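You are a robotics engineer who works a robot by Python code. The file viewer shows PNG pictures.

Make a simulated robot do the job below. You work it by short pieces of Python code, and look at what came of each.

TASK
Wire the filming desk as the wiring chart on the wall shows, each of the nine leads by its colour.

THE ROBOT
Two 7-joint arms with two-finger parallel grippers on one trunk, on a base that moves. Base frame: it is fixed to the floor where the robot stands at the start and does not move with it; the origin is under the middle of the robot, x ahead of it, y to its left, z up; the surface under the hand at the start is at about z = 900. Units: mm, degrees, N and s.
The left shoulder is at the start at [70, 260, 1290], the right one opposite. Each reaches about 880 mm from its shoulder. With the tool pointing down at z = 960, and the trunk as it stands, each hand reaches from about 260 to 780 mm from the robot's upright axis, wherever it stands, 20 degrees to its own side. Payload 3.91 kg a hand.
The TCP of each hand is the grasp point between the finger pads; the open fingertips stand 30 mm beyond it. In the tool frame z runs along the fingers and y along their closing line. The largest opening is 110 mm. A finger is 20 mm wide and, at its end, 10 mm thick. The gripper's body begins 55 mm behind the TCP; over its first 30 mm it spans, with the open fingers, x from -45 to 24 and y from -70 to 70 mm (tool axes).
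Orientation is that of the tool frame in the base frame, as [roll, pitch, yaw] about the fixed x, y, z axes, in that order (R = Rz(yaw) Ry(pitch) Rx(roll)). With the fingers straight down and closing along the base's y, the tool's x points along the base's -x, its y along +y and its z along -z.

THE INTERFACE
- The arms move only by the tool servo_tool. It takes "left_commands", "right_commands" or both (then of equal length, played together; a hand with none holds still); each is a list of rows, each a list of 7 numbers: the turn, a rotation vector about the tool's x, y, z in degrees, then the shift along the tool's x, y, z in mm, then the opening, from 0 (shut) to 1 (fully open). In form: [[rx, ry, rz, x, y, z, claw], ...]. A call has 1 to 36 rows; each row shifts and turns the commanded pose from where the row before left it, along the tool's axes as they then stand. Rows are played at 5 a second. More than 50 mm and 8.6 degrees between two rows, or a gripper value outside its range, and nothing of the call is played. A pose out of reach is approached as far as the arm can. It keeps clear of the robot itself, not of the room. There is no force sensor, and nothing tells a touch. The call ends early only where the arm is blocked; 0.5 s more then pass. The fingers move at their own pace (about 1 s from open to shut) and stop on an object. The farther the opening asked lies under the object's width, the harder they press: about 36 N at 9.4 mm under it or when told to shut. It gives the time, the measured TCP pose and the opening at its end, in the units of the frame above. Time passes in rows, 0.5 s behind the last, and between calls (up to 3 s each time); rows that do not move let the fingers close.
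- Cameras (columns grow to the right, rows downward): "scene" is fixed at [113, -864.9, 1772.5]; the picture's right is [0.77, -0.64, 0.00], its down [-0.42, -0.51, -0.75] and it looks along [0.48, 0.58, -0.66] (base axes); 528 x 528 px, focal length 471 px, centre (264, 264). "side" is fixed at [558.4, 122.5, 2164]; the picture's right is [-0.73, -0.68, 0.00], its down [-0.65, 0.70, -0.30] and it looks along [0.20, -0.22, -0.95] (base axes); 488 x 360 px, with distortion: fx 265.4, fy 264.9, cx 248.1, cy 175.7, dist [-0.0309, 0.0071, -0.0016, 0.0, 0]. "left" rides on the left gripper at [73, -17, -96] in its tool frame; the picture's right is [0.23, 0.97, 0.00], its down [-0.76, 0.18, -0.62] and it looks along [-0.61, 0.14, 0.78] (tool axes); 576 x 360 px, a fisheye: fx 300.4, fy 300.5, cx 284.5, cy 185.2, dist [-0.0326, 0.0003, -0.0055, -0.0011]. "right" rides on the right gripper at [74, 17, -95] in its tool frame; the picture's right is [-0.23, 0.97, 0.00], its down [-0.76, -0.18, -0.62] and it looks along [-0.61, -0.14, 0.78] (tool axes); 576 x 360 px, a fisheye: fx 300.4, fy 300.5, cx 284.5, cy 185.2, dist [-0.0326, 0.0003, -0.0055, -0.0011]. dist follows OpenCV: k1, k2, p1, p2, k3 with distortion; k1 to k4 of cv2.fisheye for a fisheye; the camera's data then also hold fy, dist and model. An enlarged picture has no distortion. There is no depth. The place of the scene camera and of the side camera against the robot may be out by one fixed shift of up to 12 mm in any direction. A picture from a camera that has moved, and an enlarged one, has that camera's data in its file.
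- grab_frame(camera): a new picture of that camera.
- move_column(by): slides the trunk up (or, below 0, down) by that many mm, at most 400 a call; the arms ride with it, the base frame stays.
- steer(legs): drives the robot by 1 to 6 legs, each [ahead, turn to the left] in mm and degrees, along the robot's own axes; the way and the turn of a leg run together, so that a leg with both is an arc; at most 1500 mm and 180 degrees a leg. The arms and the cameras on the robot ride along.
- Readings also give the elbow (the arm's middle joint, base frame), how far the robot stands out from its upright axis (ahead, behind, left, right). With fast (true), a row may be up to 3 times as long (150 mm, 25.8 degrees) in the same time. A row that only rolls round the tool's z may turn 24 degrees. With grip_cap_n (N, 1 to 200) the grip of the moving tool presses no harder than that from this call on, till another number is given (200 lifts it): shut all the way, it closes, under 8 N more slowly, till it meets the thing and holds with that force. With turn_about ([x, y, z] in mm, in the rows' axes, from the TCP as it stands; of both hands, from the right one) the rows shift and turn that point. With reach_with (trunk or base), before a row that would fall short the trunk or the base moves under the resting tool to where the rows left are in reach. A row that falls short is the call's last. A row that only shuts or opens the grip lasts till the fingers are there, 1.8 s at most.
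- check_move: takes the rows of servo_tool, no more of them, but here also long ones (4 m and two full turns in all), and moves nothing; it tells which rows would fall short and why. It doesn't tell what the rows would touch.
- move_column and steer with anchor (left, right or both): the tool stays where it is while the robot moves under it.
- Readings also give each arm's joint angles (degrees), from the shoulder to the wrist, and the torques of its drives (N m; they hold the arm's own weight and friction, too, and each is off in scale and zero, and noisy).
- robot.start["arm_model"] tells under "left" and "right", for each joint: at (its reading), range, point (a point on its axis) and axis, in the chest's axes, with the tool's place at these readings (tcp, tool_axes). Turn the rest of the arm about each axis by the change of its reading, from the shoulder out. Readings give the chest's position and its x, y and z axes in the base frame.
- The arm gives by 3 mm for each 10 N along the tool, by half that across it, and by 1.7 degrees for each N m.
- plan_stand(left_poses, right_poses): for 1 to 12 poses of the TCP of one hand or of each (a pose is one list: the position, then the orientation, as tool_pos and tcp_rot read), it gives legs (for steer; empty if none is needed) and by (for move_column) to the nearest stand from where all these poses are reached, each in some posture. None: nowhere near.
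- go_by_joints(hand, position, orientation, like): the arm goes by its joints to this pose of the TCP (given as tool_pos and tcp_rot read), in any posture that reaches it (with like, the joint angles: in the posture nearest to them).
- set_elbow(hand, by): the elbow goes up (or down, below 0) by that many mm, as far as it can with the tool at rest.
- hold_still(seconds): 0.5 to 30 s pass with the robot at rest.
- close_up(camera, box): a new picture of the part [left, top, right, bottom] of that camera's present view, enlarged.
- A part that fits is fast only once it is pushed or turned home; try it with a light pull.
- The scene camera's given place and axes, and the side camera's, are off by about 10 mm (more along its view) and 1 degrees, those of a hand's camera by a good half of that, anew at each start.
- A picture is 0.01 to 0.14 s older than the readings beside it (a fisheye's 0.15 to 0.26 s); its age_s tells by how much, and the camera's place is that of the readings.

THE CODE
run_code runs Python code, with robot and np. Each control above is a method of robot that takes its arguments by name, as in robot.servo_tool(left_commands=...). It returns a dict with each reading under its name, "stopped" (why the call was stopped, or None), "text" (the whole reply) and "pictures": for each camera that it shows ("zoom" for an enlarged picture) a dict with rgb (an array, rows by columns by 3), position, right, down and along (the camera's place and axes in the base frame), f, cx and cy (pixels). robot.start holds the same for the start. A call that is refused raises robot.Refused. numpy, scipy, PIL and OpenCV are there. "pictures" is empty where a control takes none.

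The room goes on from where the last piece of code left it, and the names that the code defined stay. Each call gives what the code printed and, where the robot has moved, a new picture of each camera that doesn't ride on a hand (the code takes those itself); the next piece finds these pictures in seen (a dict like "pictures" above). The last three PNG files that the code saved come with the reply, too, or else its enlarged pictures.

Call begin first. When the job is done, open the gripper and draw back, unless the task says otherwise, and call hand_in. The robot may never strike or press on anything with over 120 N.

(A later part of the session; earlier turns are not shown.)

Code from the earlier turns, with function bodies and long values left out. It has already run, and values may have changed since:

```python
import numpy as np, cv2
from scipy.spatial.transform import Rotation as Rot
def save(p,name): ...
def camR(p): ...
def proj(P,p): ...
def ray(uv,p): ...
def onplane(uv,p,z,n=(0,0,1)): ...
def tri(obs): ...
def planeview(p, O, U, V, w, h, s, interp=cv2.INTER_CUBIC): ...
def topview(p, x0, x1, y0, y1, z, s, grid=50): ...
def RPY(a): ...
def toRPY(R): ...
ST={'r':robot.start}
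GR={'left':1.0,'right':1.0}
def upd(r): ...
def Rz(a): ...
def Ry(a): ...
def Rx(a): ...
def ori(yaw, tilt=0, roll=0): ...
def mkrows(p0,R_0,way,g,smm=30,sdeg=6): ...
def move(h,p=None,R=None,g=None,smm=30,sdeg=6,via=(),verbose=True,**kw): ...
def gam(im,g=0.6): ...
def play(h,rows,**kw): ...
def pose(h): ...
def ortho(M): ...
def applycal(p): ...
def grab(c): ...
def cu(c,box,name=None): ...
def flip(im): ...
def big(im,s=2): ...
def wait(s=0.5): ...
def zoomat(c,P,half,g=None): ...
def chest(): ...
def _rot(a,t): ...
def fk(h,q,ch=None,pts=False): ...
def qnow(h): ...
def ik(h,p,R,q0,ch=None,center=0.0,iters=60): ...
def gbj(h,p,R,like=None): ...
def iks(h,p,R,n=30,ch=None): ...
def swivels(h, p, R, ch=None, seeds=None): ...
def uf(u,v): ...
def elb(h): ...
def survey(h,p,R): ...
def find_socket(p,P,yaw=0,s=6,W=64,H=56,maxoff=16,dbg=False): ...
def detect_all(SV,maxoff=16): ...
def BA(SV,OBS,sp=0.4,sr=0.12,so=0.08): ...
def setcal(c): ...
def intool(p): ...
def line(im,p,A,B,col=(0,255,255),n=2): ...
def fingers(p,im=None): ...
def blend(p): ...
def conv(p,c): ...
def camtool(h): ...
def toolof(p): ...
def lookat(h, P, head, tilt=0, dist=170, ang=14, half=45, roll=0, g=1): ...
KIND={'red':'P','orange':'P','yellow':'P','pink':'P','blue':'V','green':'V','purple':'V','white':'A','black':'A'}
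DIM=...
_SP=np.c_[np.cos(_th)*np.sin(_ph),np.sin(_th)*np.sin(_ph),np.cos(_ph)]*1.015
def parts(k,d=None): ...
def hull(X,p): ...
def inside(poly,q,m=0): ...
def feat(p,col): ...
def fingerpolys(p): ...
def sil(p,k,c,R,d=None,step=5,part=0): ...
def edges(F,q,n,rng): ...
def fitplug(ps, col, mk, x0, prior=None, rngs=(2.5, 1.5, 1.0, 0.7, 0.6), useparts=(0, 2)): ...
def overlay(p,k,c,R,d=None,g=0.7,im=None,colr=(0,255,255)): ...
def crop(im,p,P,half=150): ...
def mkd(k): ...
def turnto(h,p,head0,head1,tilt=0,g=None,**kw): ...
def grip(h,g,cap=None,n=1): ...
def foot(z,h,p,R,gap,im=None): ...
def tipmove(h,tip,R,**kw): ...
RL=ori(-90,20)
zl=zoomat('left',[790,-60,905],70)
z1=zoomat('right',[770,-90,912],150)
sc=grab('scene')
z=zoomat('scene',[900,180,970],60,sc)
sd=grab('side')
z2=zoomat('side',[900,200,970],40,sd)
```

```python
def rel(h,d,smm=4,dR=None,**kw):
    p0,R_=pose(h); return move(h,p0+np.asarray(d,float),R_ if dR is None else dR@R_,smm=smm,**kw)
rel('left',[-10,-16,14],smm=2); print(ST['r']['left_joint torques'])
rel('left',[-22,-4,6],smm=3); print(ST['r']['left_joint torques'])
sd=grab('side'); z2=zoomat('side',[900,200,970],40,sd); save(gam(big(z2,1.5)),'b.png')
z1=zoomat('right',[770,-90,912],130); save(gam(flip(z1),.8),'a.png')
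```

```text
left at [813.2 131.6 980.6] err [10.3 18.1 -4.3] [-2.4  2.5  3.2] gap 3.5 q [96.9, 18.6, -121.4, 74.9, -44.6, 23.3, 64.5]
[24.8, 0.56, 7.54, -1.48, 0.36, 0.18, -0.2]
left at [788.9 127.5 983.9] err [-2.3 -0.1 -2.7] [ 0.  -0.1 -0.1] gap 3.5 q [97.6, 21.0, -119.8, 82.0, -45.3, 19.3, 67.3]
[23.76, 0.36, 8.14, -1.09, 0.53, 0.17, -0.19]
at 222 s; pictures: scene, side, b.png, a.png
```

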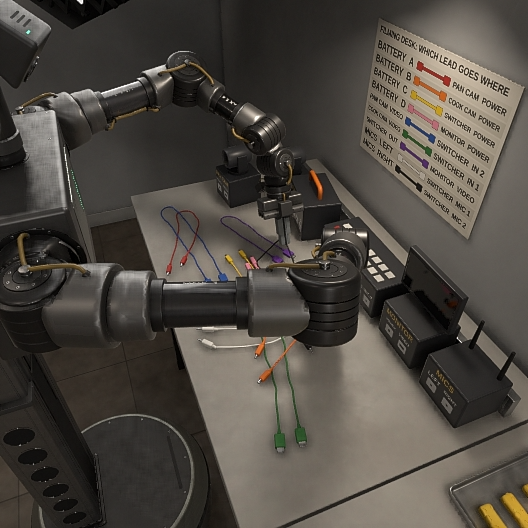

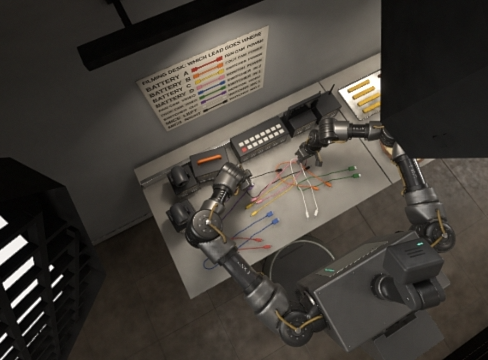

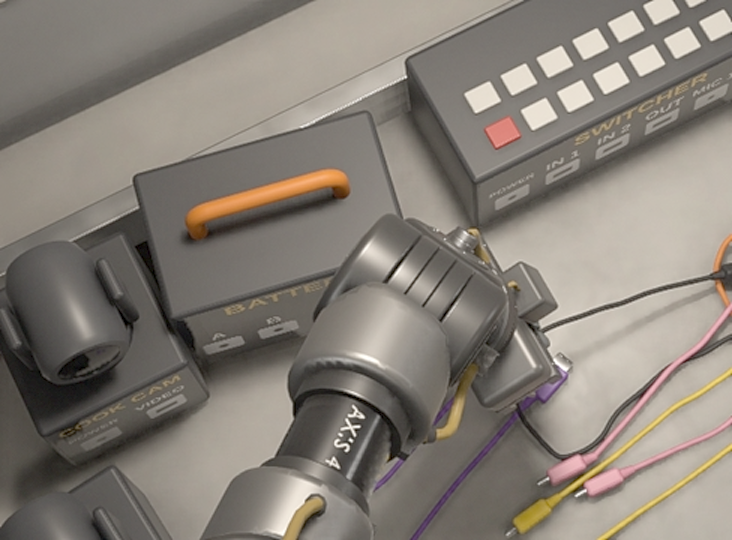

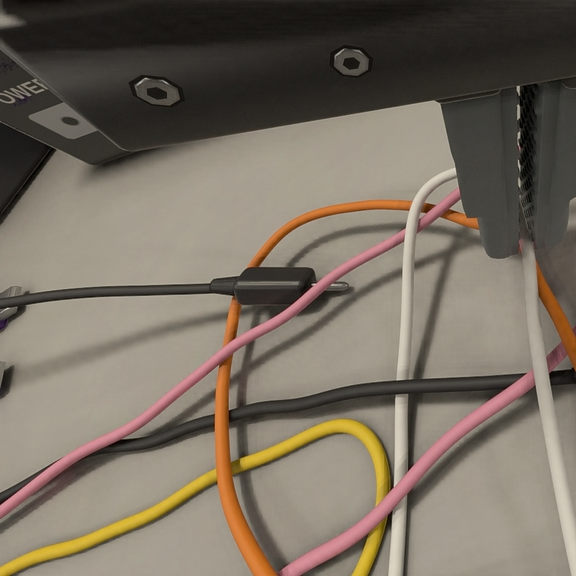

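```python
lib9=r'''
# devices: name -> [face centre x, y, yaw, width, depth, z0, z1, setback]
DEV={'pan':[721.7,452,6,110,110,900,997,0],'panhead':[721.7,452,6,82,92,997,1082,9],
'cook':[871.5,389,0.8,110,110,900,997,0],'cookhead':[871.5,389,0.8,82,92,997,1082,9],
'bat':[878,235,-8,196,125,900,1016,0],'bath':[878,235,-8,125,20,1016,1055,52],
'sw':[896.3,-27.4,0.2,280,122,900,998,0],'mon':[897.2,-257.2,0.3,130,122,900,992,0],'scr':[897.2,-257.2,0.3,180,45,992,1115,55],
'mic':[897.9,-412,0.2,130,122,900,992,0],'ant':[897.9,-412,0.2,100,25,992,1090,85]}
def _boxpts(x,y,z,n=(3,5,3)):
    return np.array([[a,b,c] for a in np.linspace(*x,n[0]) for b in np.linspace(*y,n[1]) for c in np.linspace(*z,n[2])])
def handpts(h,gap):
    s=1 if h=='right' else -1; y=gap/2; G={}
    G['finger']=np.vstack([_boxpts((-10,10),(k*y,k*(y+10)),(12,30),(2,2,2)) for k in(-1,1)]+[_boxpts((-11,11),(k*y,k*(y+16)),(-50,10),(2,2,5)) for k in(-1,1)])
    G['body']=np.vstack([_boxpts((-26,24),(-70,70),(-118,-55),(3,11,5)),_boxpts((-45,-26),(-22,22),(-105,-55),(2,4,4))])
    a=np.linspace(0,2*np.pi,16,endpoint=False)
    G['wrist']=np.vstack([np.c_[r*np.cos(a),r*np.sin(a),np.full(16,z)] for r,z in[(45,-125),(48,-145),(66,-165),(72,-190),(66,-215)]])
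    G['cam']=np.vstack([_SP[::3]*24+[76,17*s,-103],_SP[::6]*10+[52,12*s,-125]])
    return G
def clearance(h,p,R,gap,skip=()):
    out=[]
    for nm,X in handpts(h,gap).items():
        W=X@R.T+p; out.append((W[:,2].min()-900,nm,'desk'))
        for k,(x,y,yaw,w,d,z0,z1,sb) in DEV.items():
            L=(W-[x,y,0])@Rz(yaw); q=np.abs(L-[sb+d/2,0,(z0+z1)/2])-[d/2,w/2,(z1-z0)/2]
            out.append(((np.linalg.norm(np.maximum(q,0),axis=1)+np.minimum(q.max(1),0)).min(),nm,k))
    return sorted([o for o in out if (o[1],o[2]) not in skip and o[2] not in skip])
def checkpath(h,p0,R_0,rows,gap0,skip=(),margin=6):
    p=p0.copy(); R=R_0.copy(); gap=max(gap0,0)
    c0={(n,k):d for d,n,k in clearance(h,p,R,gap,skip)}
    for i,r in enumerate(rows):
        p=p+R@r[3:6]; R=R@Rot.from_rotvec(r[:3],degrees=True).as_matrix()
        gap=max(r[6]*110,gap0 if (i<6 or r[6]==0) else 0)
        for d,n,k in clearance(h,p,R,gap,skip)[:4]:
            lim=(-1.0 if k=='desk' else 0.5) if n=='finger' else margin
            if d<lim and d<c0[(n,k)]-0.3: raise RuntimeError('clearance %s %s-%s %.1f at row %d %s'%(h,n,k,d,i,p.round()))
CMD={}
def cmd(h):
    if h not in CMD: CMD[h]=pose(h)
    return CMD[h]
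def move(h,p=None,R=None,g=None,smm=30,sdeg=6,via=(),verbose=True,skip=(),margin=6,learn=0.25,**kw):
    p0,R_0=cmd(h)
    if p is None: p=p0
    if R is None: R=R_0
    p=np.asarray(p,float)
    rows=mkrows(p0,R_0,list(via)+[(p,R)],GR[h] if g is None else g,smm,sdeg)
    checkpath(h,p0,R_0,rows,ST['r'][h+'_finger_gap'],skip,margin)
    if g is not None: GR[h]=g
    r=play(h,rows,**kw)
    p1,R1=pose(h); e=p1-p; er=Rot.from_matrix(R1@R.T).as_rotvec(degrees=True)
    bad=bool(r['stopped']) or 'out of reach' in r['text']
    if bad: CMD[h]=(p1,R1)
    elif np.linalg.norm(e)<5: CMD[h]=(p+learn*e,Rot.from_rotvec(learn*er,degrees=True).as_matrix()@R)
    else: CMD[h]=(p,R)
    if verbose or np.linalg.norm(e)>4: print(h,'at',p1.round(1),'err',e.round(1),er.round(1),'gap',r[h+'_finger_gap'],'q',np.round(r[h+'_joint angles']).astype(int).tolist())
    if bad: raise RuntimeError('move fell short')
    return r
def rel(h,d,smm=4,dR=None,**kw):
    p0,R_=cmd(h); return move(h,p0+np.asarray(d,float),R_ if dR is None else dR@R_,smm=smm,**kw)
def tipmove(h,tip,R,**kw): return move(h,np.asarray(tip,float)-30*R[:,2],R,**kw)
'''
open('lib9.py','w').write(lib9); exec(lib9)
print(clearance('left',np.array([813,129.5,971]),ori(-92,20),3)[:3],clearance('left',*pose('left'),3)[:3])
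rel('left',[0,-10,55],smm=6)
z1=zoomat('right',[770,-90,912],130)
rel('left',[0,25,10],smm=4)
z2=zoomat('right',[770,-90,912],130)
save(np.hstack([gam(flip(z1),.8),gam(flip(z2),.8)]),'a.png')
```

```text
[(np.float64(-1.5253892965912428), 'body', 'bat'), (np.float64(33.58329500707427), 'finger', 'bat'), (np.float64(36.51400342999873), 'body', 'bath')] [(np.float64(15.41007595298502), 'body', 'bat'), (np.float64(52.28756068755695), 'finger', 'desk'), (np.float64(58.130662778226736), 'finger', 'bat')]
left at [ 789.1  115.7 1039.4] err [ 0.2 -1.9  0.5] [0. 0. 0.] gap 3.5 q [103, 21, -117, 84, -50, 22, 70]
left at [ 790.9  143.2 1050.2] err [2.  1.1 1.2] [-0.   0.1 -0. ] gap 3.5 q [104, 24, -117, 85, -51, 23, 68]
at 227 s; pictures: scene, side, a.png
```

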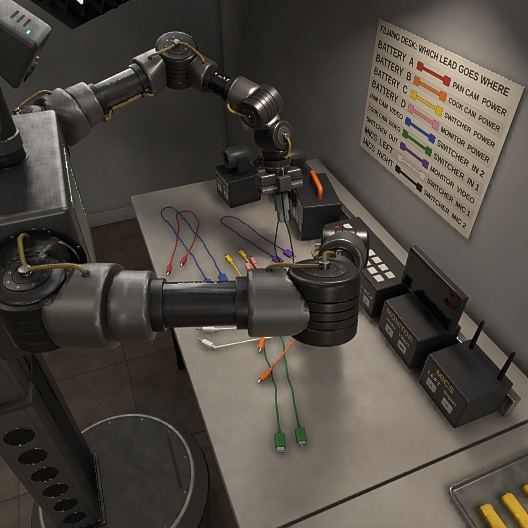

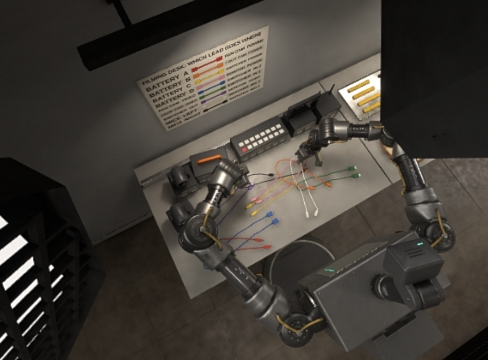

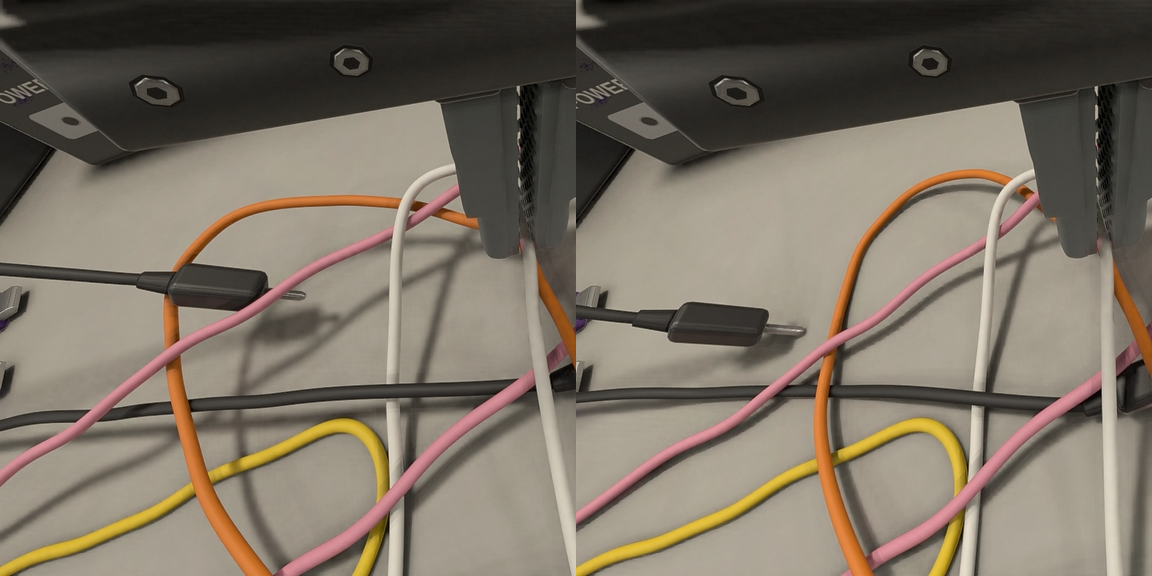

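```python
rel('right',[-10,0,40],smm=6)
rel('left',[0,60,15],smm=6)
z1=zoomat('right',[740,-90,912],150)
rel('left',[0,45,20],smm=6)
z2=zoomat('right',[740,-90,912],150)
save(np.hstack([gam(flip(z1),.8),gam(flip(z2),.8)]),'a.png')
```

```text
right at [ 753.  -156.2  992.8] err [-1.7  1.6 -0.4] [ 0.1  0.1 -0.1] gap 3.3 q [95, 26, -109, 90, -60, 12, 153]
left at [ 790.9  204.1 1064.5] err [1.5 1.8 0.2] [-0.2 -0.   0. ] gap 3.5 q [106, 30, -118, 86, -53, 26, 62]
left at [ 790.8  248.  1083.2] err [ 0.9  0.3 -1.2] [-0.1  0.1 -0.1] gap 3.5 q [109, 35, -120, 85, -55, 29, 57]
at 234 s; pictures: scene, side, a.png
```

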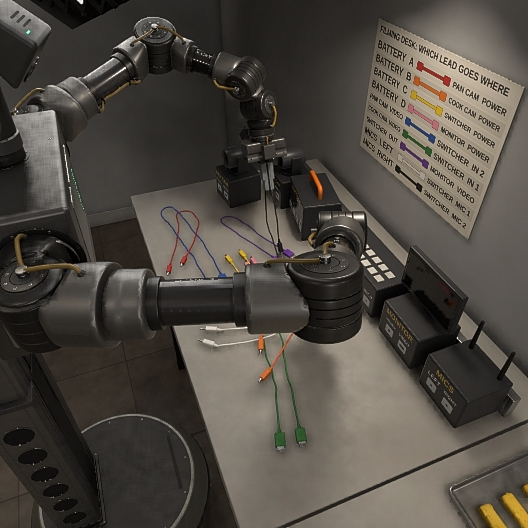

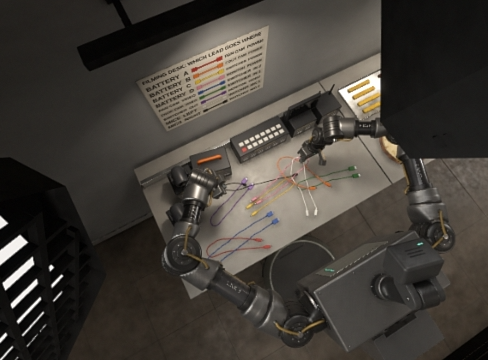

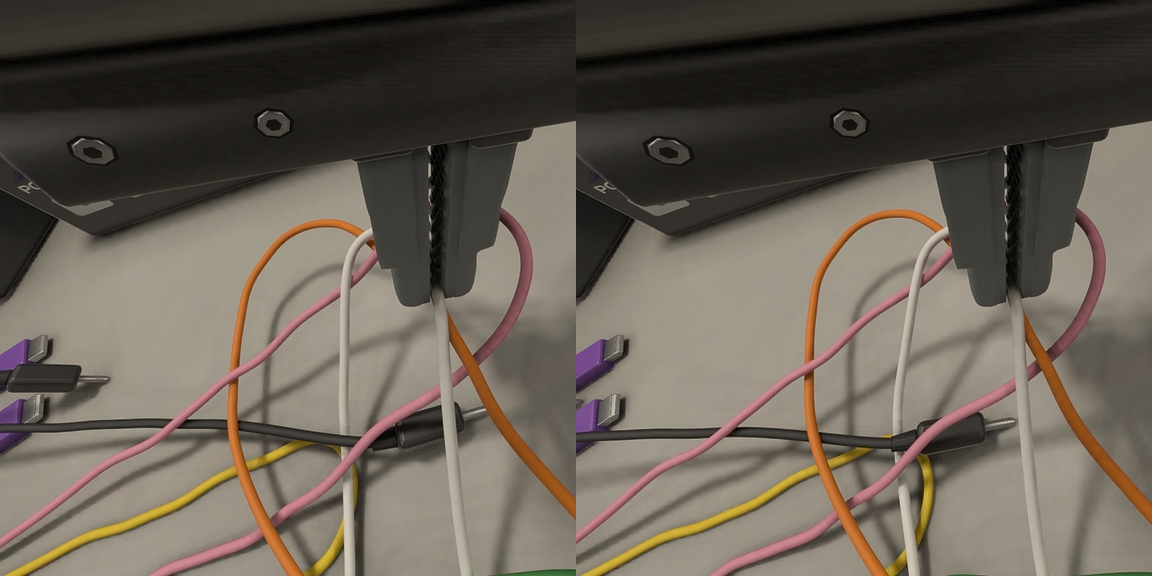

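```python
g=grab('right'); c_=proj(onplane([(575-(900-576),575-440)],z2,910),g)[0]
z=cu('right',[c_[0]-45,c_[1]-45,c_[0]+45,c_[1]+45]); 
zl=zoomat('left',[720,-100,910],45)
save(np.hstack([gam(flip(z),.8),gam(flip(zl),.8)]),'a.png')
```

```text
Traceback (most recent call last):
  File "code55", line 3, in <module>
    z=cu('right',[c_[0]-45,c_[1]-45,c_[0]+45,c_[1]+45]);
Refused: -20 is not a number from 0 to 360
at 234 s; pictures: none, as the robot has not moved
```

```python
z=zoomat('right',onplane([(575-(900-576),575-440)],z2,910)[0],50)
zl=zoomat('left',[720,-100,910],45)
save(np.hstack([gam(flip(z),.8),gam(flip(zl),.8)]),'a.png')
```

```text
at 234 s; pictures: a.png
```

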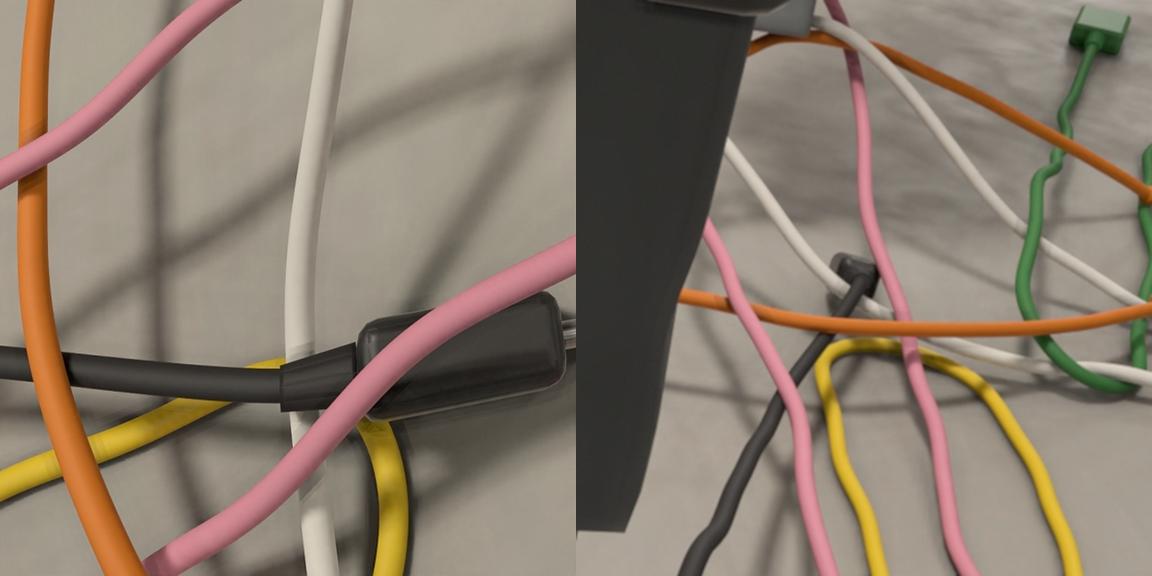

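```python
rel('left',[0,30,40],smm=6)
z1=zoomat('right',[740,-50,912],150)
rel('left',[0,20,50],smm=6); print(elb('left'))
z2=zoomat('right',[740,-50,912],150)
save(np.hstack([gam(flip(z1),.8),gam(flip(z2),.8)]),'a.png')
```

```text
left at [ 789.2  278.9 1123.6] err [-0.9  1.1 -0.5] [-0.  -0.  -0.1] gap 3.5 q [114, 37, -120, 84, -60, 34, 53]
left at [ 790.4  298.4 1175.5] err [0.5 0.3 1.5] [-0. -0. -0.] gap 3.5 q [119, 37, -122, 80, -65, 40, 48]
[ 547.  462. 1442.]
at 239 s; pictures: scene, side, a.png
```

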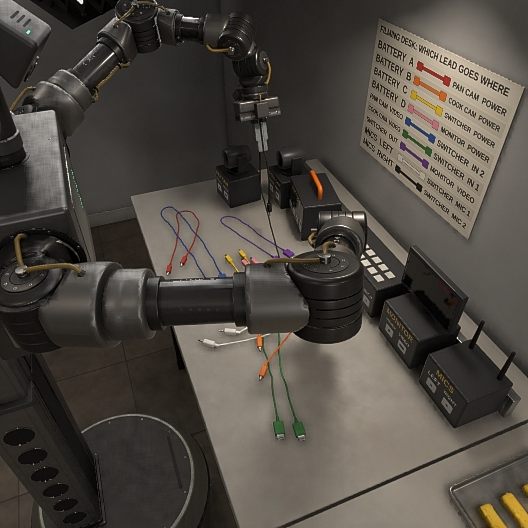

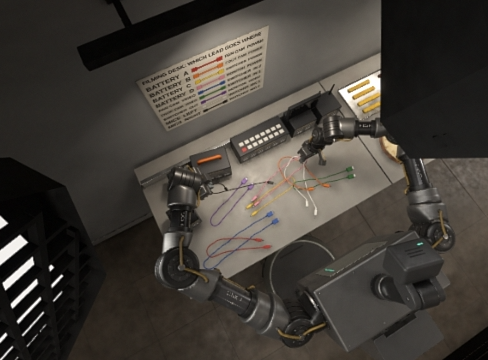

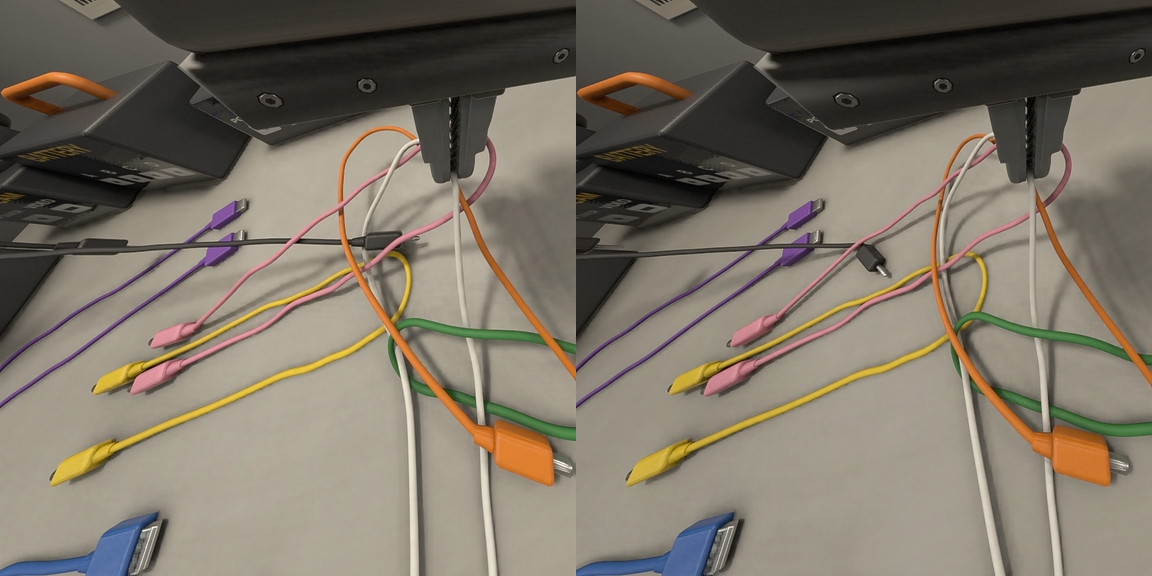

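```python
rel('left',[0,0,35],smm=6); print(elb('left'))
z1=zoomat('right',[740,20,932],120)
rel('left',[0,-15,40],smm=6); print(elb('left'))
z2=zoomat('right',[740,20,932],120)
save(np.hstack([gam(flip(z1),.8),gam(flip(z2),.8)]),'a.png')
```

```text
left at [ 789.5  298.7 1208. ] err [-0.4  0.5 -1.3] [-0. -0. -0.] gap 3.5 q [123, 35, -122, 78, -68, 43, 47]
[ 542.  458. 1460.]
left at [ 790.2  282.1 1251.3] err [ 0.4 -1.2  2.3] [-0. -0. -0.] gap 3.5 q [127, 32, -122, 74, -72, 48, 46]
[ 542.  437. 1480.]
at 243 s; pictures: scene, side, a.png
```

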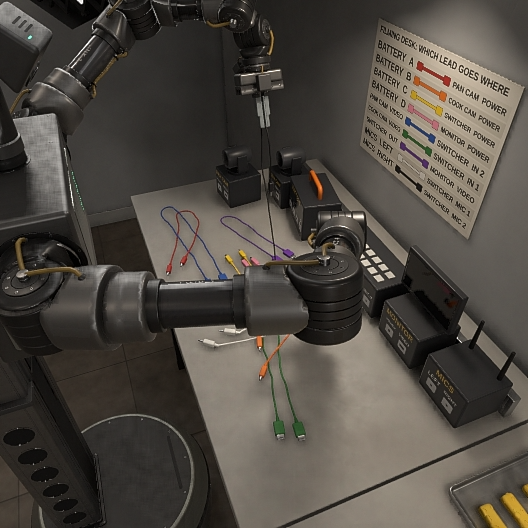

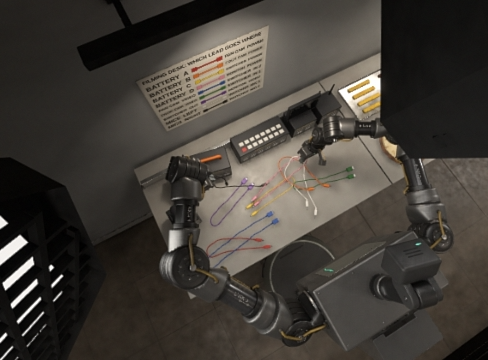

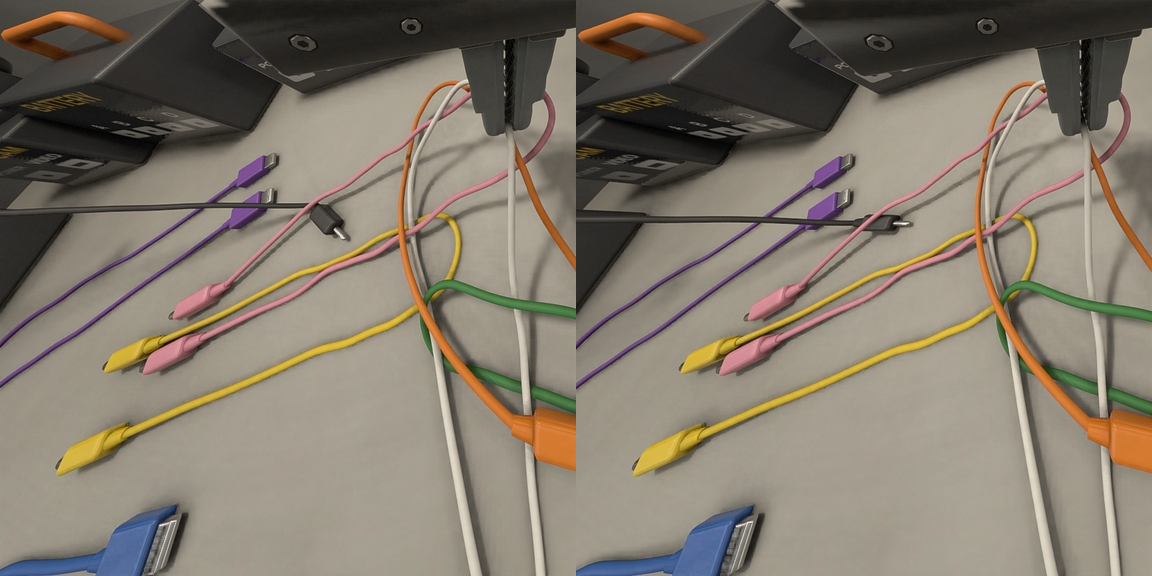

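```python
rel('left',[0,5,45],smm=5); print(elb('left'))
z1=zoomat('right',[760,50,912],70)
save(gam(flip(z1),.8),'a.png')
```

```text
left at [ 789.7  288.8 1296.6] err [-0.3  0.8  2. ] [-0.   0.1 -0.1] gap 3.5 q [132, 27, -129, 68, -74, 56, 41]
[ 530.  413. 1509.]
at 246 s; pictures: scene, side, a.png
```

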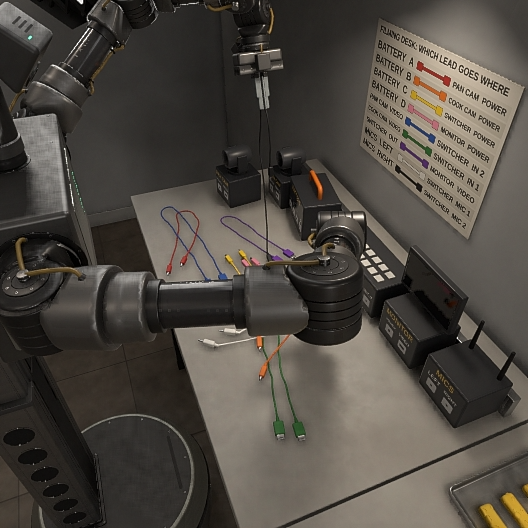

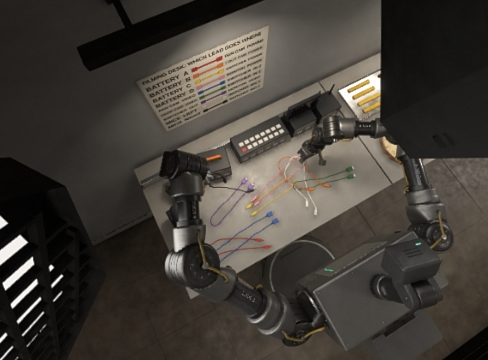

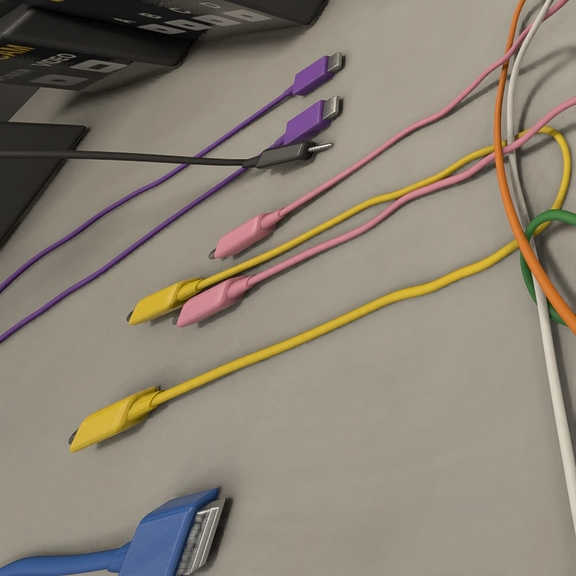

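```python
tipmove('right',[735,-190,935],ori(2,0,5),smm=8)
tipmove('right',[730,-200,907],ori(2,0,0),smm=6)
grip('right',16/110,cap=200)
rel('right',[0,0,60],smm=12)
move('right',[660,-330,1080],ori(30,-5),g=1); wait()
g=grab('right'); T4=zoomat('right',[700,-170,900],140,g); save(gam(topview(T4,520,860,-330,60,904,2.8,20),0.8),'a.png')
```

```text
right at [ 735.4 -191.7  965.4] err [0.4 0.9 0.5] [-0.   0.2  0.1] gap 3.3 q [95, 26, -112, 93, -65, 6, 156]
right at [ 728.8 -201.4  937.4] err [-1.2 -1.4  0.4] [ 0.3 -0.1  0. ] gap 3.4 q [93, 24, -114, 92, -66, 2, 156]
right gap 16.3 [ 729.04 -201.27  937.1 ]
right at [ 729.  -202.   996.2] err [-0.7 -1.7 -0.9] [ 0.2 -0.1  0. ] gap 16.3 q [99, 25, -113, 96, -70, 6, 159]
right at [ 660.7 -331.9 1080. ] err [ 0.7 -1.9  0. ] [-0.   0.1 -0.1] gap 109.5 q [117, 42, -121, 113, -75, 17, 126]
at 254 s; pictures: scene, side, a.png
```

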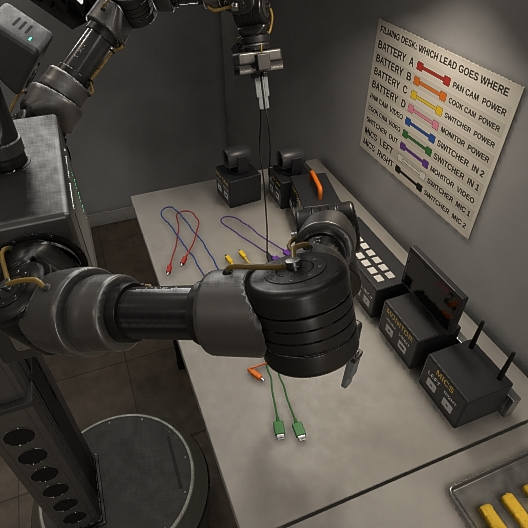

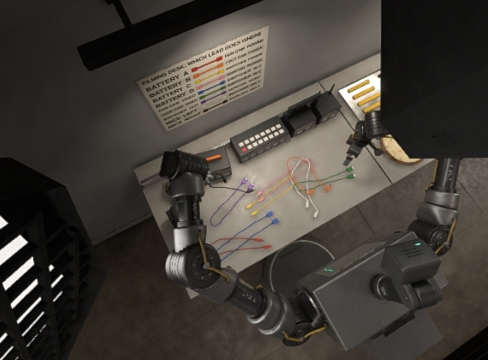

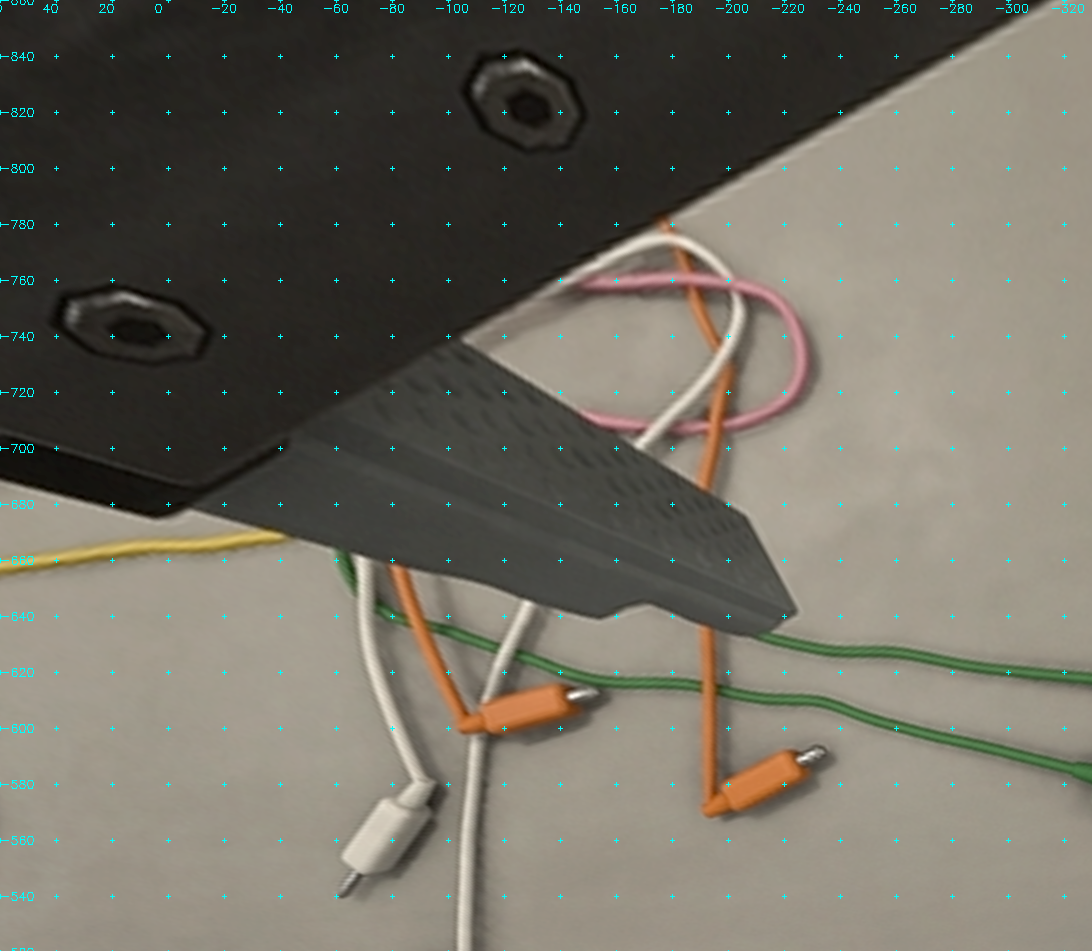

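```python
move('left',[800,150,1350],ori(-90,45),smm=12)
move('left',[825,-50,1350],ori(-85,55),smm=10); wait(2); print(elb('left'))
move('left',[825,-45,1310],ori(-85,55),smm=8)
move('left',[825,70,1130],ori(-90,35),smm=12)
sd=grab('side'); z=zoomat('side',[800,30,950],50,sd); save(gam(big(z,1.5)),'b.png')
z1=zoomat('right',[810,0,930],110); save(gam(flip(z1),.8),'a.png')
```

```text
left at [ 798.3  150.7 1350.9] err [-1.7  0.7  0.9] [-0.2 -0.3  0.3] gap 3.5 q [122, 30, -100, 70, -63, 54, 64]
left at [ 826.9  -51.  1351.4] err [ 1.9 -1.   1.4] [ 0.1 -0.3  0.1] gap 3.5 q [111, 12, -85, 64, -51, 36, 82]
[ 609.  309. 1427.]
left at [ 825.4  -45.5 1311.6] err [ 0.4 -0.5  1.6] [ 0.1 -0.2 -0.1] gap 3.5 q [107, 15, -86, 70, -47, 32, 82]
left at [ 824.5   70.3 1130.1] err [-0.5  0.3  0.1] [0.2 0.  0.1] gap 3.5 q [103, 21, -103, 74, -53, 32, 66]
at 271 s; pictures: scene, side, b.png, a.png
```

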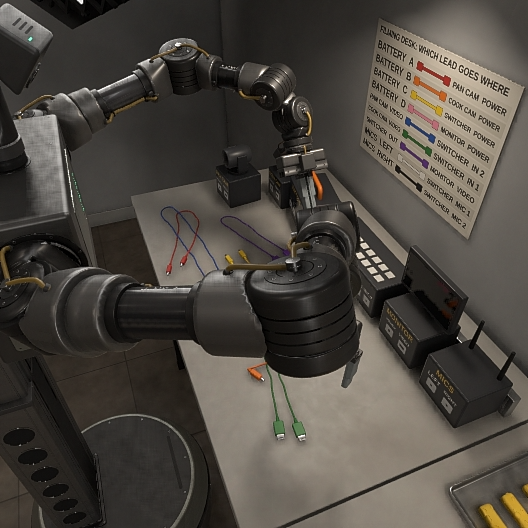

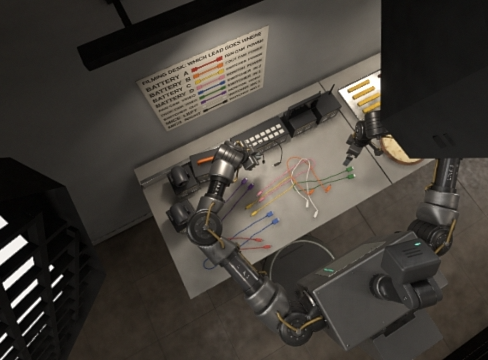

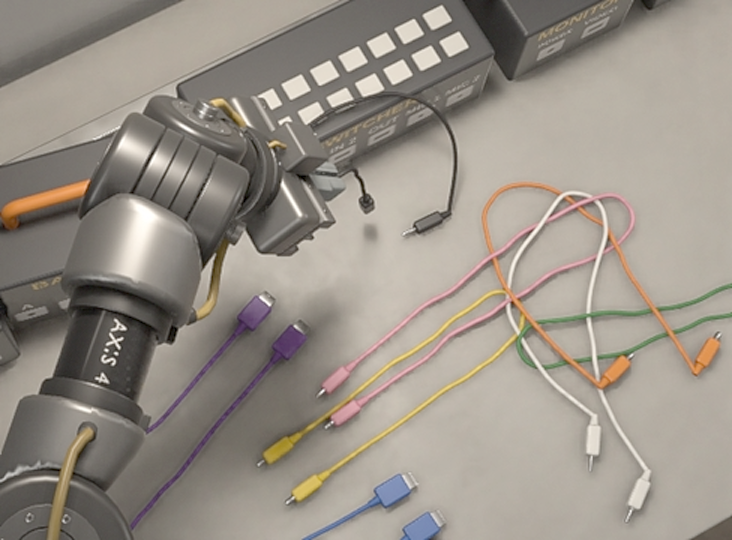

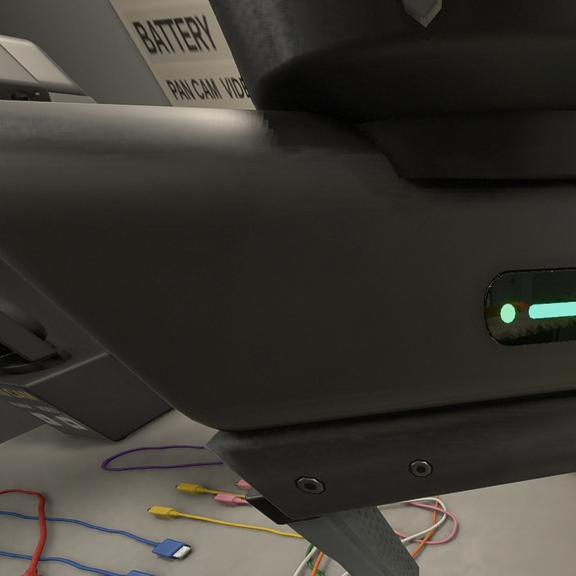

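```python
move('left',[820,80,1080],ori(-90,30),smm=10)
move('left',[790,180,1010],ori(-90,20),smm=10)
move('left',[775,235,950],ori(-90,15),smm=10)
grip('left',14/110,cap=200)
rel('left',[0,0,50],smm=12)
move('left',[680,250,1100],ori(-30,10),g=1)
sd=grab('side'); z=zoomat('side',[750,30,900],75,sd); save(gam(topview(z,480,950,-420,420,904,1.3,50),0.8),'a.png')
```

```text
left at [ 818.9   81.3 1080. ] err [-1.1  1.3  0. ] [0.1 0.  0.1] gap 3.5 q [100, 20, -106, 75, -53, 28, 64]
left at [ 789.7  180.9 1010.5] err [-0.3  0.9  0.5] [-0.1 -0.1  0. ] gap 3.5 q [97, 29, -112, 83, -55, 19, 59]
left at [774.1 236.  948.9] err [-0.9  1.  -1.1] [ 0.3 -0.  -0. ] gap 3.5 q [94, 32, -117, 84, -54, 15, 55]
left gap 13.5 [774.62 236.41 948.8 ]
left at [772.1 234.9 999.9] err [-2.7 -0.3  0.2] [ 0.2 -0.  -0. ] gap 13.5 q [100, 33, -116, 87, -57, 18, 57]
left at [ 680.5  249.9 1102.4] err [ 0.5 -0.1  2.4] [-0.   0.4 -0.1] gap 109.8 q [115, 41, -111, 120, -70, 6, 139]
at 284 s; pictures: scene, side, a.png
```

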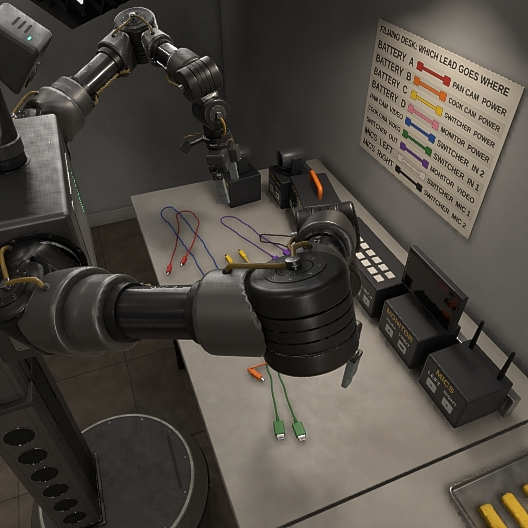

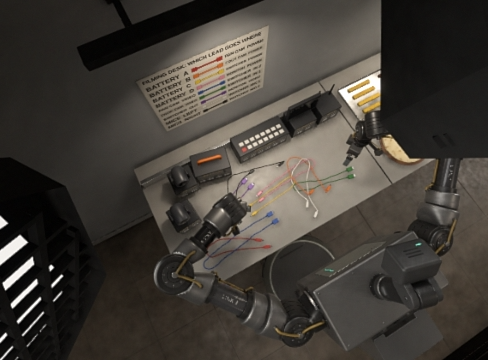

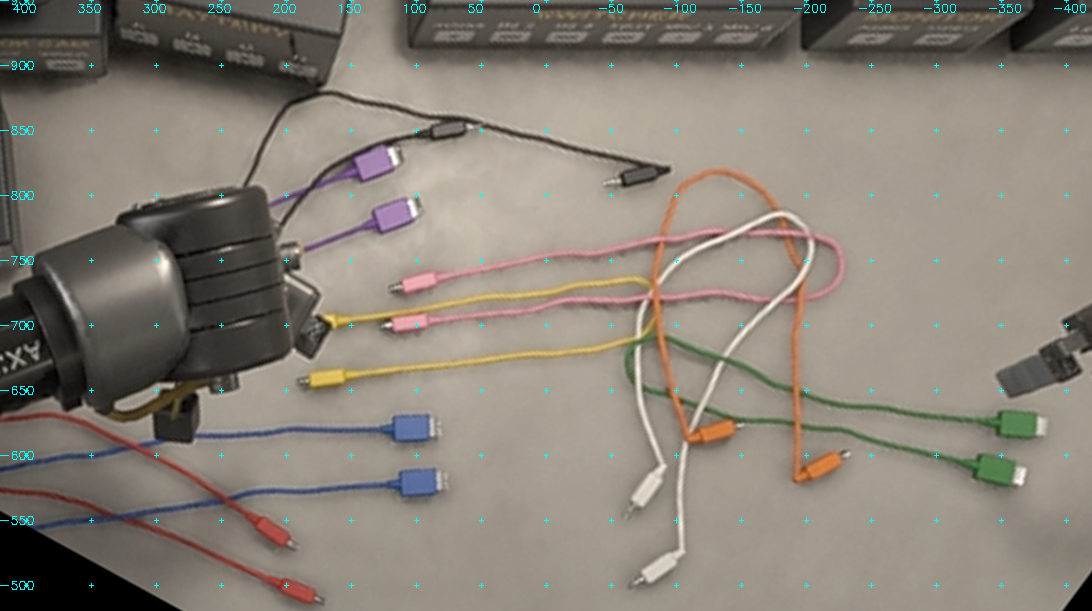

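```python
lib10=r'''
HUE={'red':(0.62,0.19,0.19),'orange':(0.60,0.29,0.11),'yellow':(0.49,0.41,0.10),'pink':(0.43,0.27,0.30),'blue':(0.17,0.29,0.54),'green':(0.24,0.54,0.22),'purple':(0.33,0.19,0.48)}
def colmask(im,col):
    im=im.astype(np.float32)+2; L=im.mean(2); med=np.median(L[L>8])
    if col=='black': return np.clip((0.62-L/med)/0.12,0,1)*(L>4)*(im.std(2)/L<0.15)
    if col=='white': return np.clip((L/med-1.1)/0.12,0,1)*(im.std(2)/L<0.15)
    c=im/im.sum(2,keepdims=True); g0=np.array([0.355,0.335,0.31]); t=np.array(HUE[col])-g0; d=c-g0
    a=d@t/(t@t); perp=np.linalg.norm(d-a[...,None]*t,axis=2)/np.linalg.norm(t)
    return np.clip((a-0.3)/0.2,0,1)*(perp<0.35*np.maximum(a,0.5))
def coarse(z,col,xy,head,rad=25,dh=45):
    d=DIM[KIND[col]]; s=2; W=2*(rad+30); zc=900+d['c']
    im=planeview(z,[xy[0]+W/2,xy[1]+W/2,zc],[0,-1,0],[-1,0,0],W*s,W*s,s); m=colmask(im,col).astype(np.float32)
    v,u=np.mgrid[-50:51,-50:51]; best=None
    for a in np.arange(head-dh,head+dh+1,4):
        X=-v/s; Y=-u/s; ca,sa=np.cos(np.radians(a)),np.sin(np.radians(a)); l=X*ca+Y*sa; t=-X*sa+Y*ca
        ins=(abs(l)<d['a'])&(abs(t)<d['b']); ring=(abs(l)<d['a']+7)&(abs(t)<d['b']+7)&~((abs(l)<d['a']+2)&(abs(t)<d['b']+2))&~((l<0)&(abs(t)<4))
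        cone=(l<-d['a'])&(l>-d['a']-10)&(abs(t)<2.5)
        K=(ins/ins.sum()-0.6*ring/ring.sum()+0.2*cone/cone.sum()).astype(np.float32)
        S=cv2.filter2D(m,-1,K); c0=W*s//2; S=S[c0-rad*s:c0+rad*s,c0-rad*s:c0+rad*s]; j=np.unravel_index(S.argmax(),S.shape)
        if best is None or S[j]>best[0]: best=(float(S[j]),xy[0]+rad-j[0]/s,xy[1]+rad-j[1]/s,a)
    return best
def findplug(z,col,xy,head,rad=25,dh=45):
    b=coarse(z,col,xy,head,rad,dh); zc=900+DIM[KIND[col]]['c']
    x,m,f=fitplug([z],col,lambda x,i:(np.array([x[0],x[1],zc]),Rz(x[2]),None),b[1:])
    print(col,'coarse',np.round(b,2),'fit',x,round(m,3),round(f,2))
    return np.array([x[0],x[1],zc]),x[2]
HEAD={'left':-30.,'right':30.}
def heading(R):
    return np.degrees(np.arctan2(-R[0,1],R[1,1]))
def curhead(h):
    a=heading(cmd(h)[1]); return HEAD[h]+(a-HEAD[h]+180)%360-180
def swing(h,p,head,tilt,g=None,roll=0,**kw):
    # turn to an unwrapped heading while going to p
    p0,R_=cmd(h); h0=curhead(h); p=np.asarray(p,float); n=max(1,int(np.ceil(abs(head-h0)/45)))
    t0=np.degrees(np.arcsin(np.clip((Rz(-h0)@R_[:,2])[0],-1,1)))
    via=[(p0+(p-p0)*i/n,ori(h0+(head-h0)*i/n,t0+(tilt-t0)*i/n,roll*i/n)) for i in range(1,n)]
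    kw.setdefault('sdeg',8)
    try: r=move(h,p,ori(head,tilt,roll),g=g,via=via,**kw); HEAD[h]=head
    except RuntimeError as e:
        if 'short' in str(e):
            q7=qnow(h)[6]; est=(150-q7)*(1 if h=='right' else -1); a=heading(cmd(h)[1]); HEAD[h]=est+(a-est+180)%360-180
        raise
    return r
def grasppose(c,head,tilt,back=2.0,low=0.4):
    R=ori(head,tilt); f=Rz(head)@[1,0,0]
    tip=np.array([c[0],c[1],0])-back*f+[0,0,c[2]-0+0]; tip[2]=900+low+10*abs(np.sin(np.radians(tilt)))
    return tip-30*R[:,2],R
PL={}
def spot(h,col,xy,head,tilt=15,up=55,rad=25,dh=45,gap=None,back=2.0,turn=True):
    k=KIND[col]; gap=gap or 2*DIM[k]['b']+12
    p,R=grasppose([xy[0],xy[1],905],head,tilt); p=p+[0,0,up]+Rz(head)@[15,0,0]
    if turn: swing(h,p,head,tilt,g=0.45)
    wait(); z=zoomat(h,[xy[0],xy[1],905],60)
    c,a=findplug(z,col,xy,head,rad,dh); PL[h]=dict(col=col,c=c,a=a,tilt=tilt,gap=gap,back=back)
    p,R=grasppose(c,a,tilt,back)
    im=overlay(z,k,c,Rz(a)); im=foot(z,h,p,R,gap,im); return flip(im)
def foot(z,h,p,R,gap,im=None):
    im=gam(z,0.8).copy() if im is None else im
    for s in(-1,1):
        C=[np.asarray(p)+R@[x,s*y,30] for x,y in[(-10,gap/2),(10,gap/2),(10,gap/2+10),(-10,gap/2+10),(-10,gap/2)]]
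        for a,b in zip(C,C[1:]): line(im,z,a,b,(255,255,0))
    return im
def grip(h,g,cap=None,n=1):
    GR[h]=g; kw={} if cap is None else {'grip_cap_n':cap}
    r=upd(robot.servo_tool(**{h+'_commands':[[0,0,0,0,0,0,g]]*n},**kw)); print(h,'gap',r[h+'_finger_gap'],pose(h)[0]); return r
'''
open('lib10.py','w').write(lib10); exec(lib10)
DEV['bat']=[880,243,-16,196,125,900,1016,0]; DEV['bath']=[880,243,-16,125,20,1016,1055,52]
im=spot('right','black',[807,-70],102); save(im,'a.png')
```

```text
right at [805.7 -63.1 988.2] err [-0.2  1.8  1.2] [-0.1  0.2 -0. ] gap 49.5 q [98, 6, -122, 68, -50, 28, 57]
black coarse [  0.96 800.5  -67.    97.  ] fit [802.02 -69.44 103.07] 0.141 0.98
at 288 s; pictures: scene, side, a.png
```

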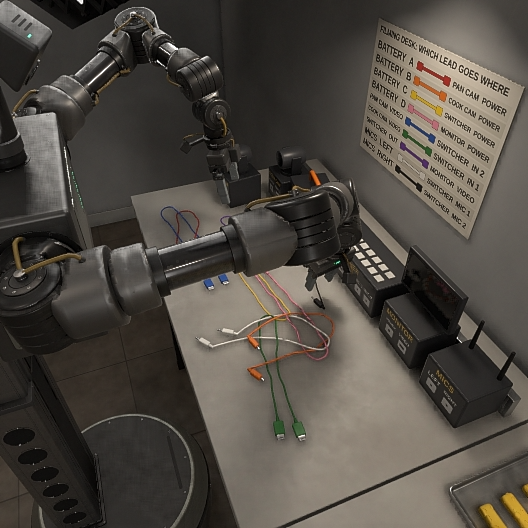

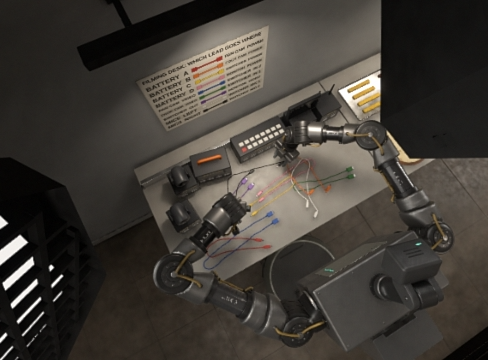

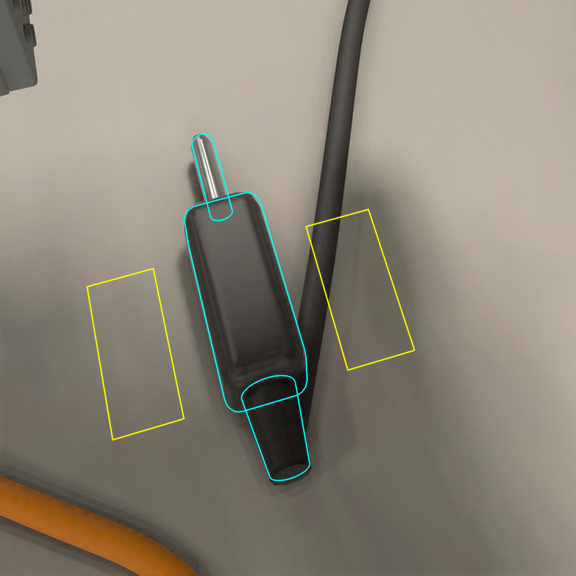

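```python
lib11=r'''
def descend(h,gap=None,side=0):
    P=PL[h]; gap=gap or P['gap']; a=HEAD[h]+(P['a']-HEAD[h]+180)%360-180
    p,R=grasppose(P['c'],a,P['tilt'],P['back']); p=p+Rz(a)@[0,side,0]
    grip(h,gap/110,cap=200)
    move(h,p+[0,0,16],R,smm=15,verbose=False); HEAD[h]=a
    e=pose(h)[0]-(p+[0,0,16]); CMD[h]=(p+[0,0,16]+0.6*e,cmd(h)[1])
    move(h,p,R,smm=5)
def setdown(h,xy,head,tilt=15,gap=None,up=50,back=2.0):
    p,R=grasppose([xy[0],xy[1],905],head,tilt,back,low=0.9)
    swing(h,p+[0,0,25],head,tilt,smm=20,verbose=False); move(h,p,R,smm=5)
    grip(h,(gap or PL[h]['gap'])/110,cap=200); rel(h,[0,0,up],smm=10,verbose=False)
'''
open('lib11.py','w').write(lib11); exec(lib11)
descend('right',gap=36,side=-3)
grip('right',0,cap=8,n=2)
z1=zoomat('right',PL['right']['c'],60)
rel('right',[0,0,35],smm=8)
z2=zoomat('right',PL['right']['c']+[0,0,35],60)
save(np.hstack([gam(flip(z1),.6),gam(flip(z2),.6)]),'a.png')
```

```text
right gap 35.7 [804.75 -62.9  988.4 ]
right at [806.3 -78.1 931.2] err [-0.8  0.2 -0.8] [-0.2  0.1  0.1] gap 35.7 q [92, 6, -124, 63, -47, 26, 53]
right gap 13.9 [806.82 -78.24 931.1 ]
right at [804.8 -77.9 966.6] err [-2.2  0.4 -0.2] [-0.1  0.   0.1] gap 13.9 q [98, 7, -126, 68, -47, 29, 56]
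at 298 s; pictures: scene, side, a.png
```

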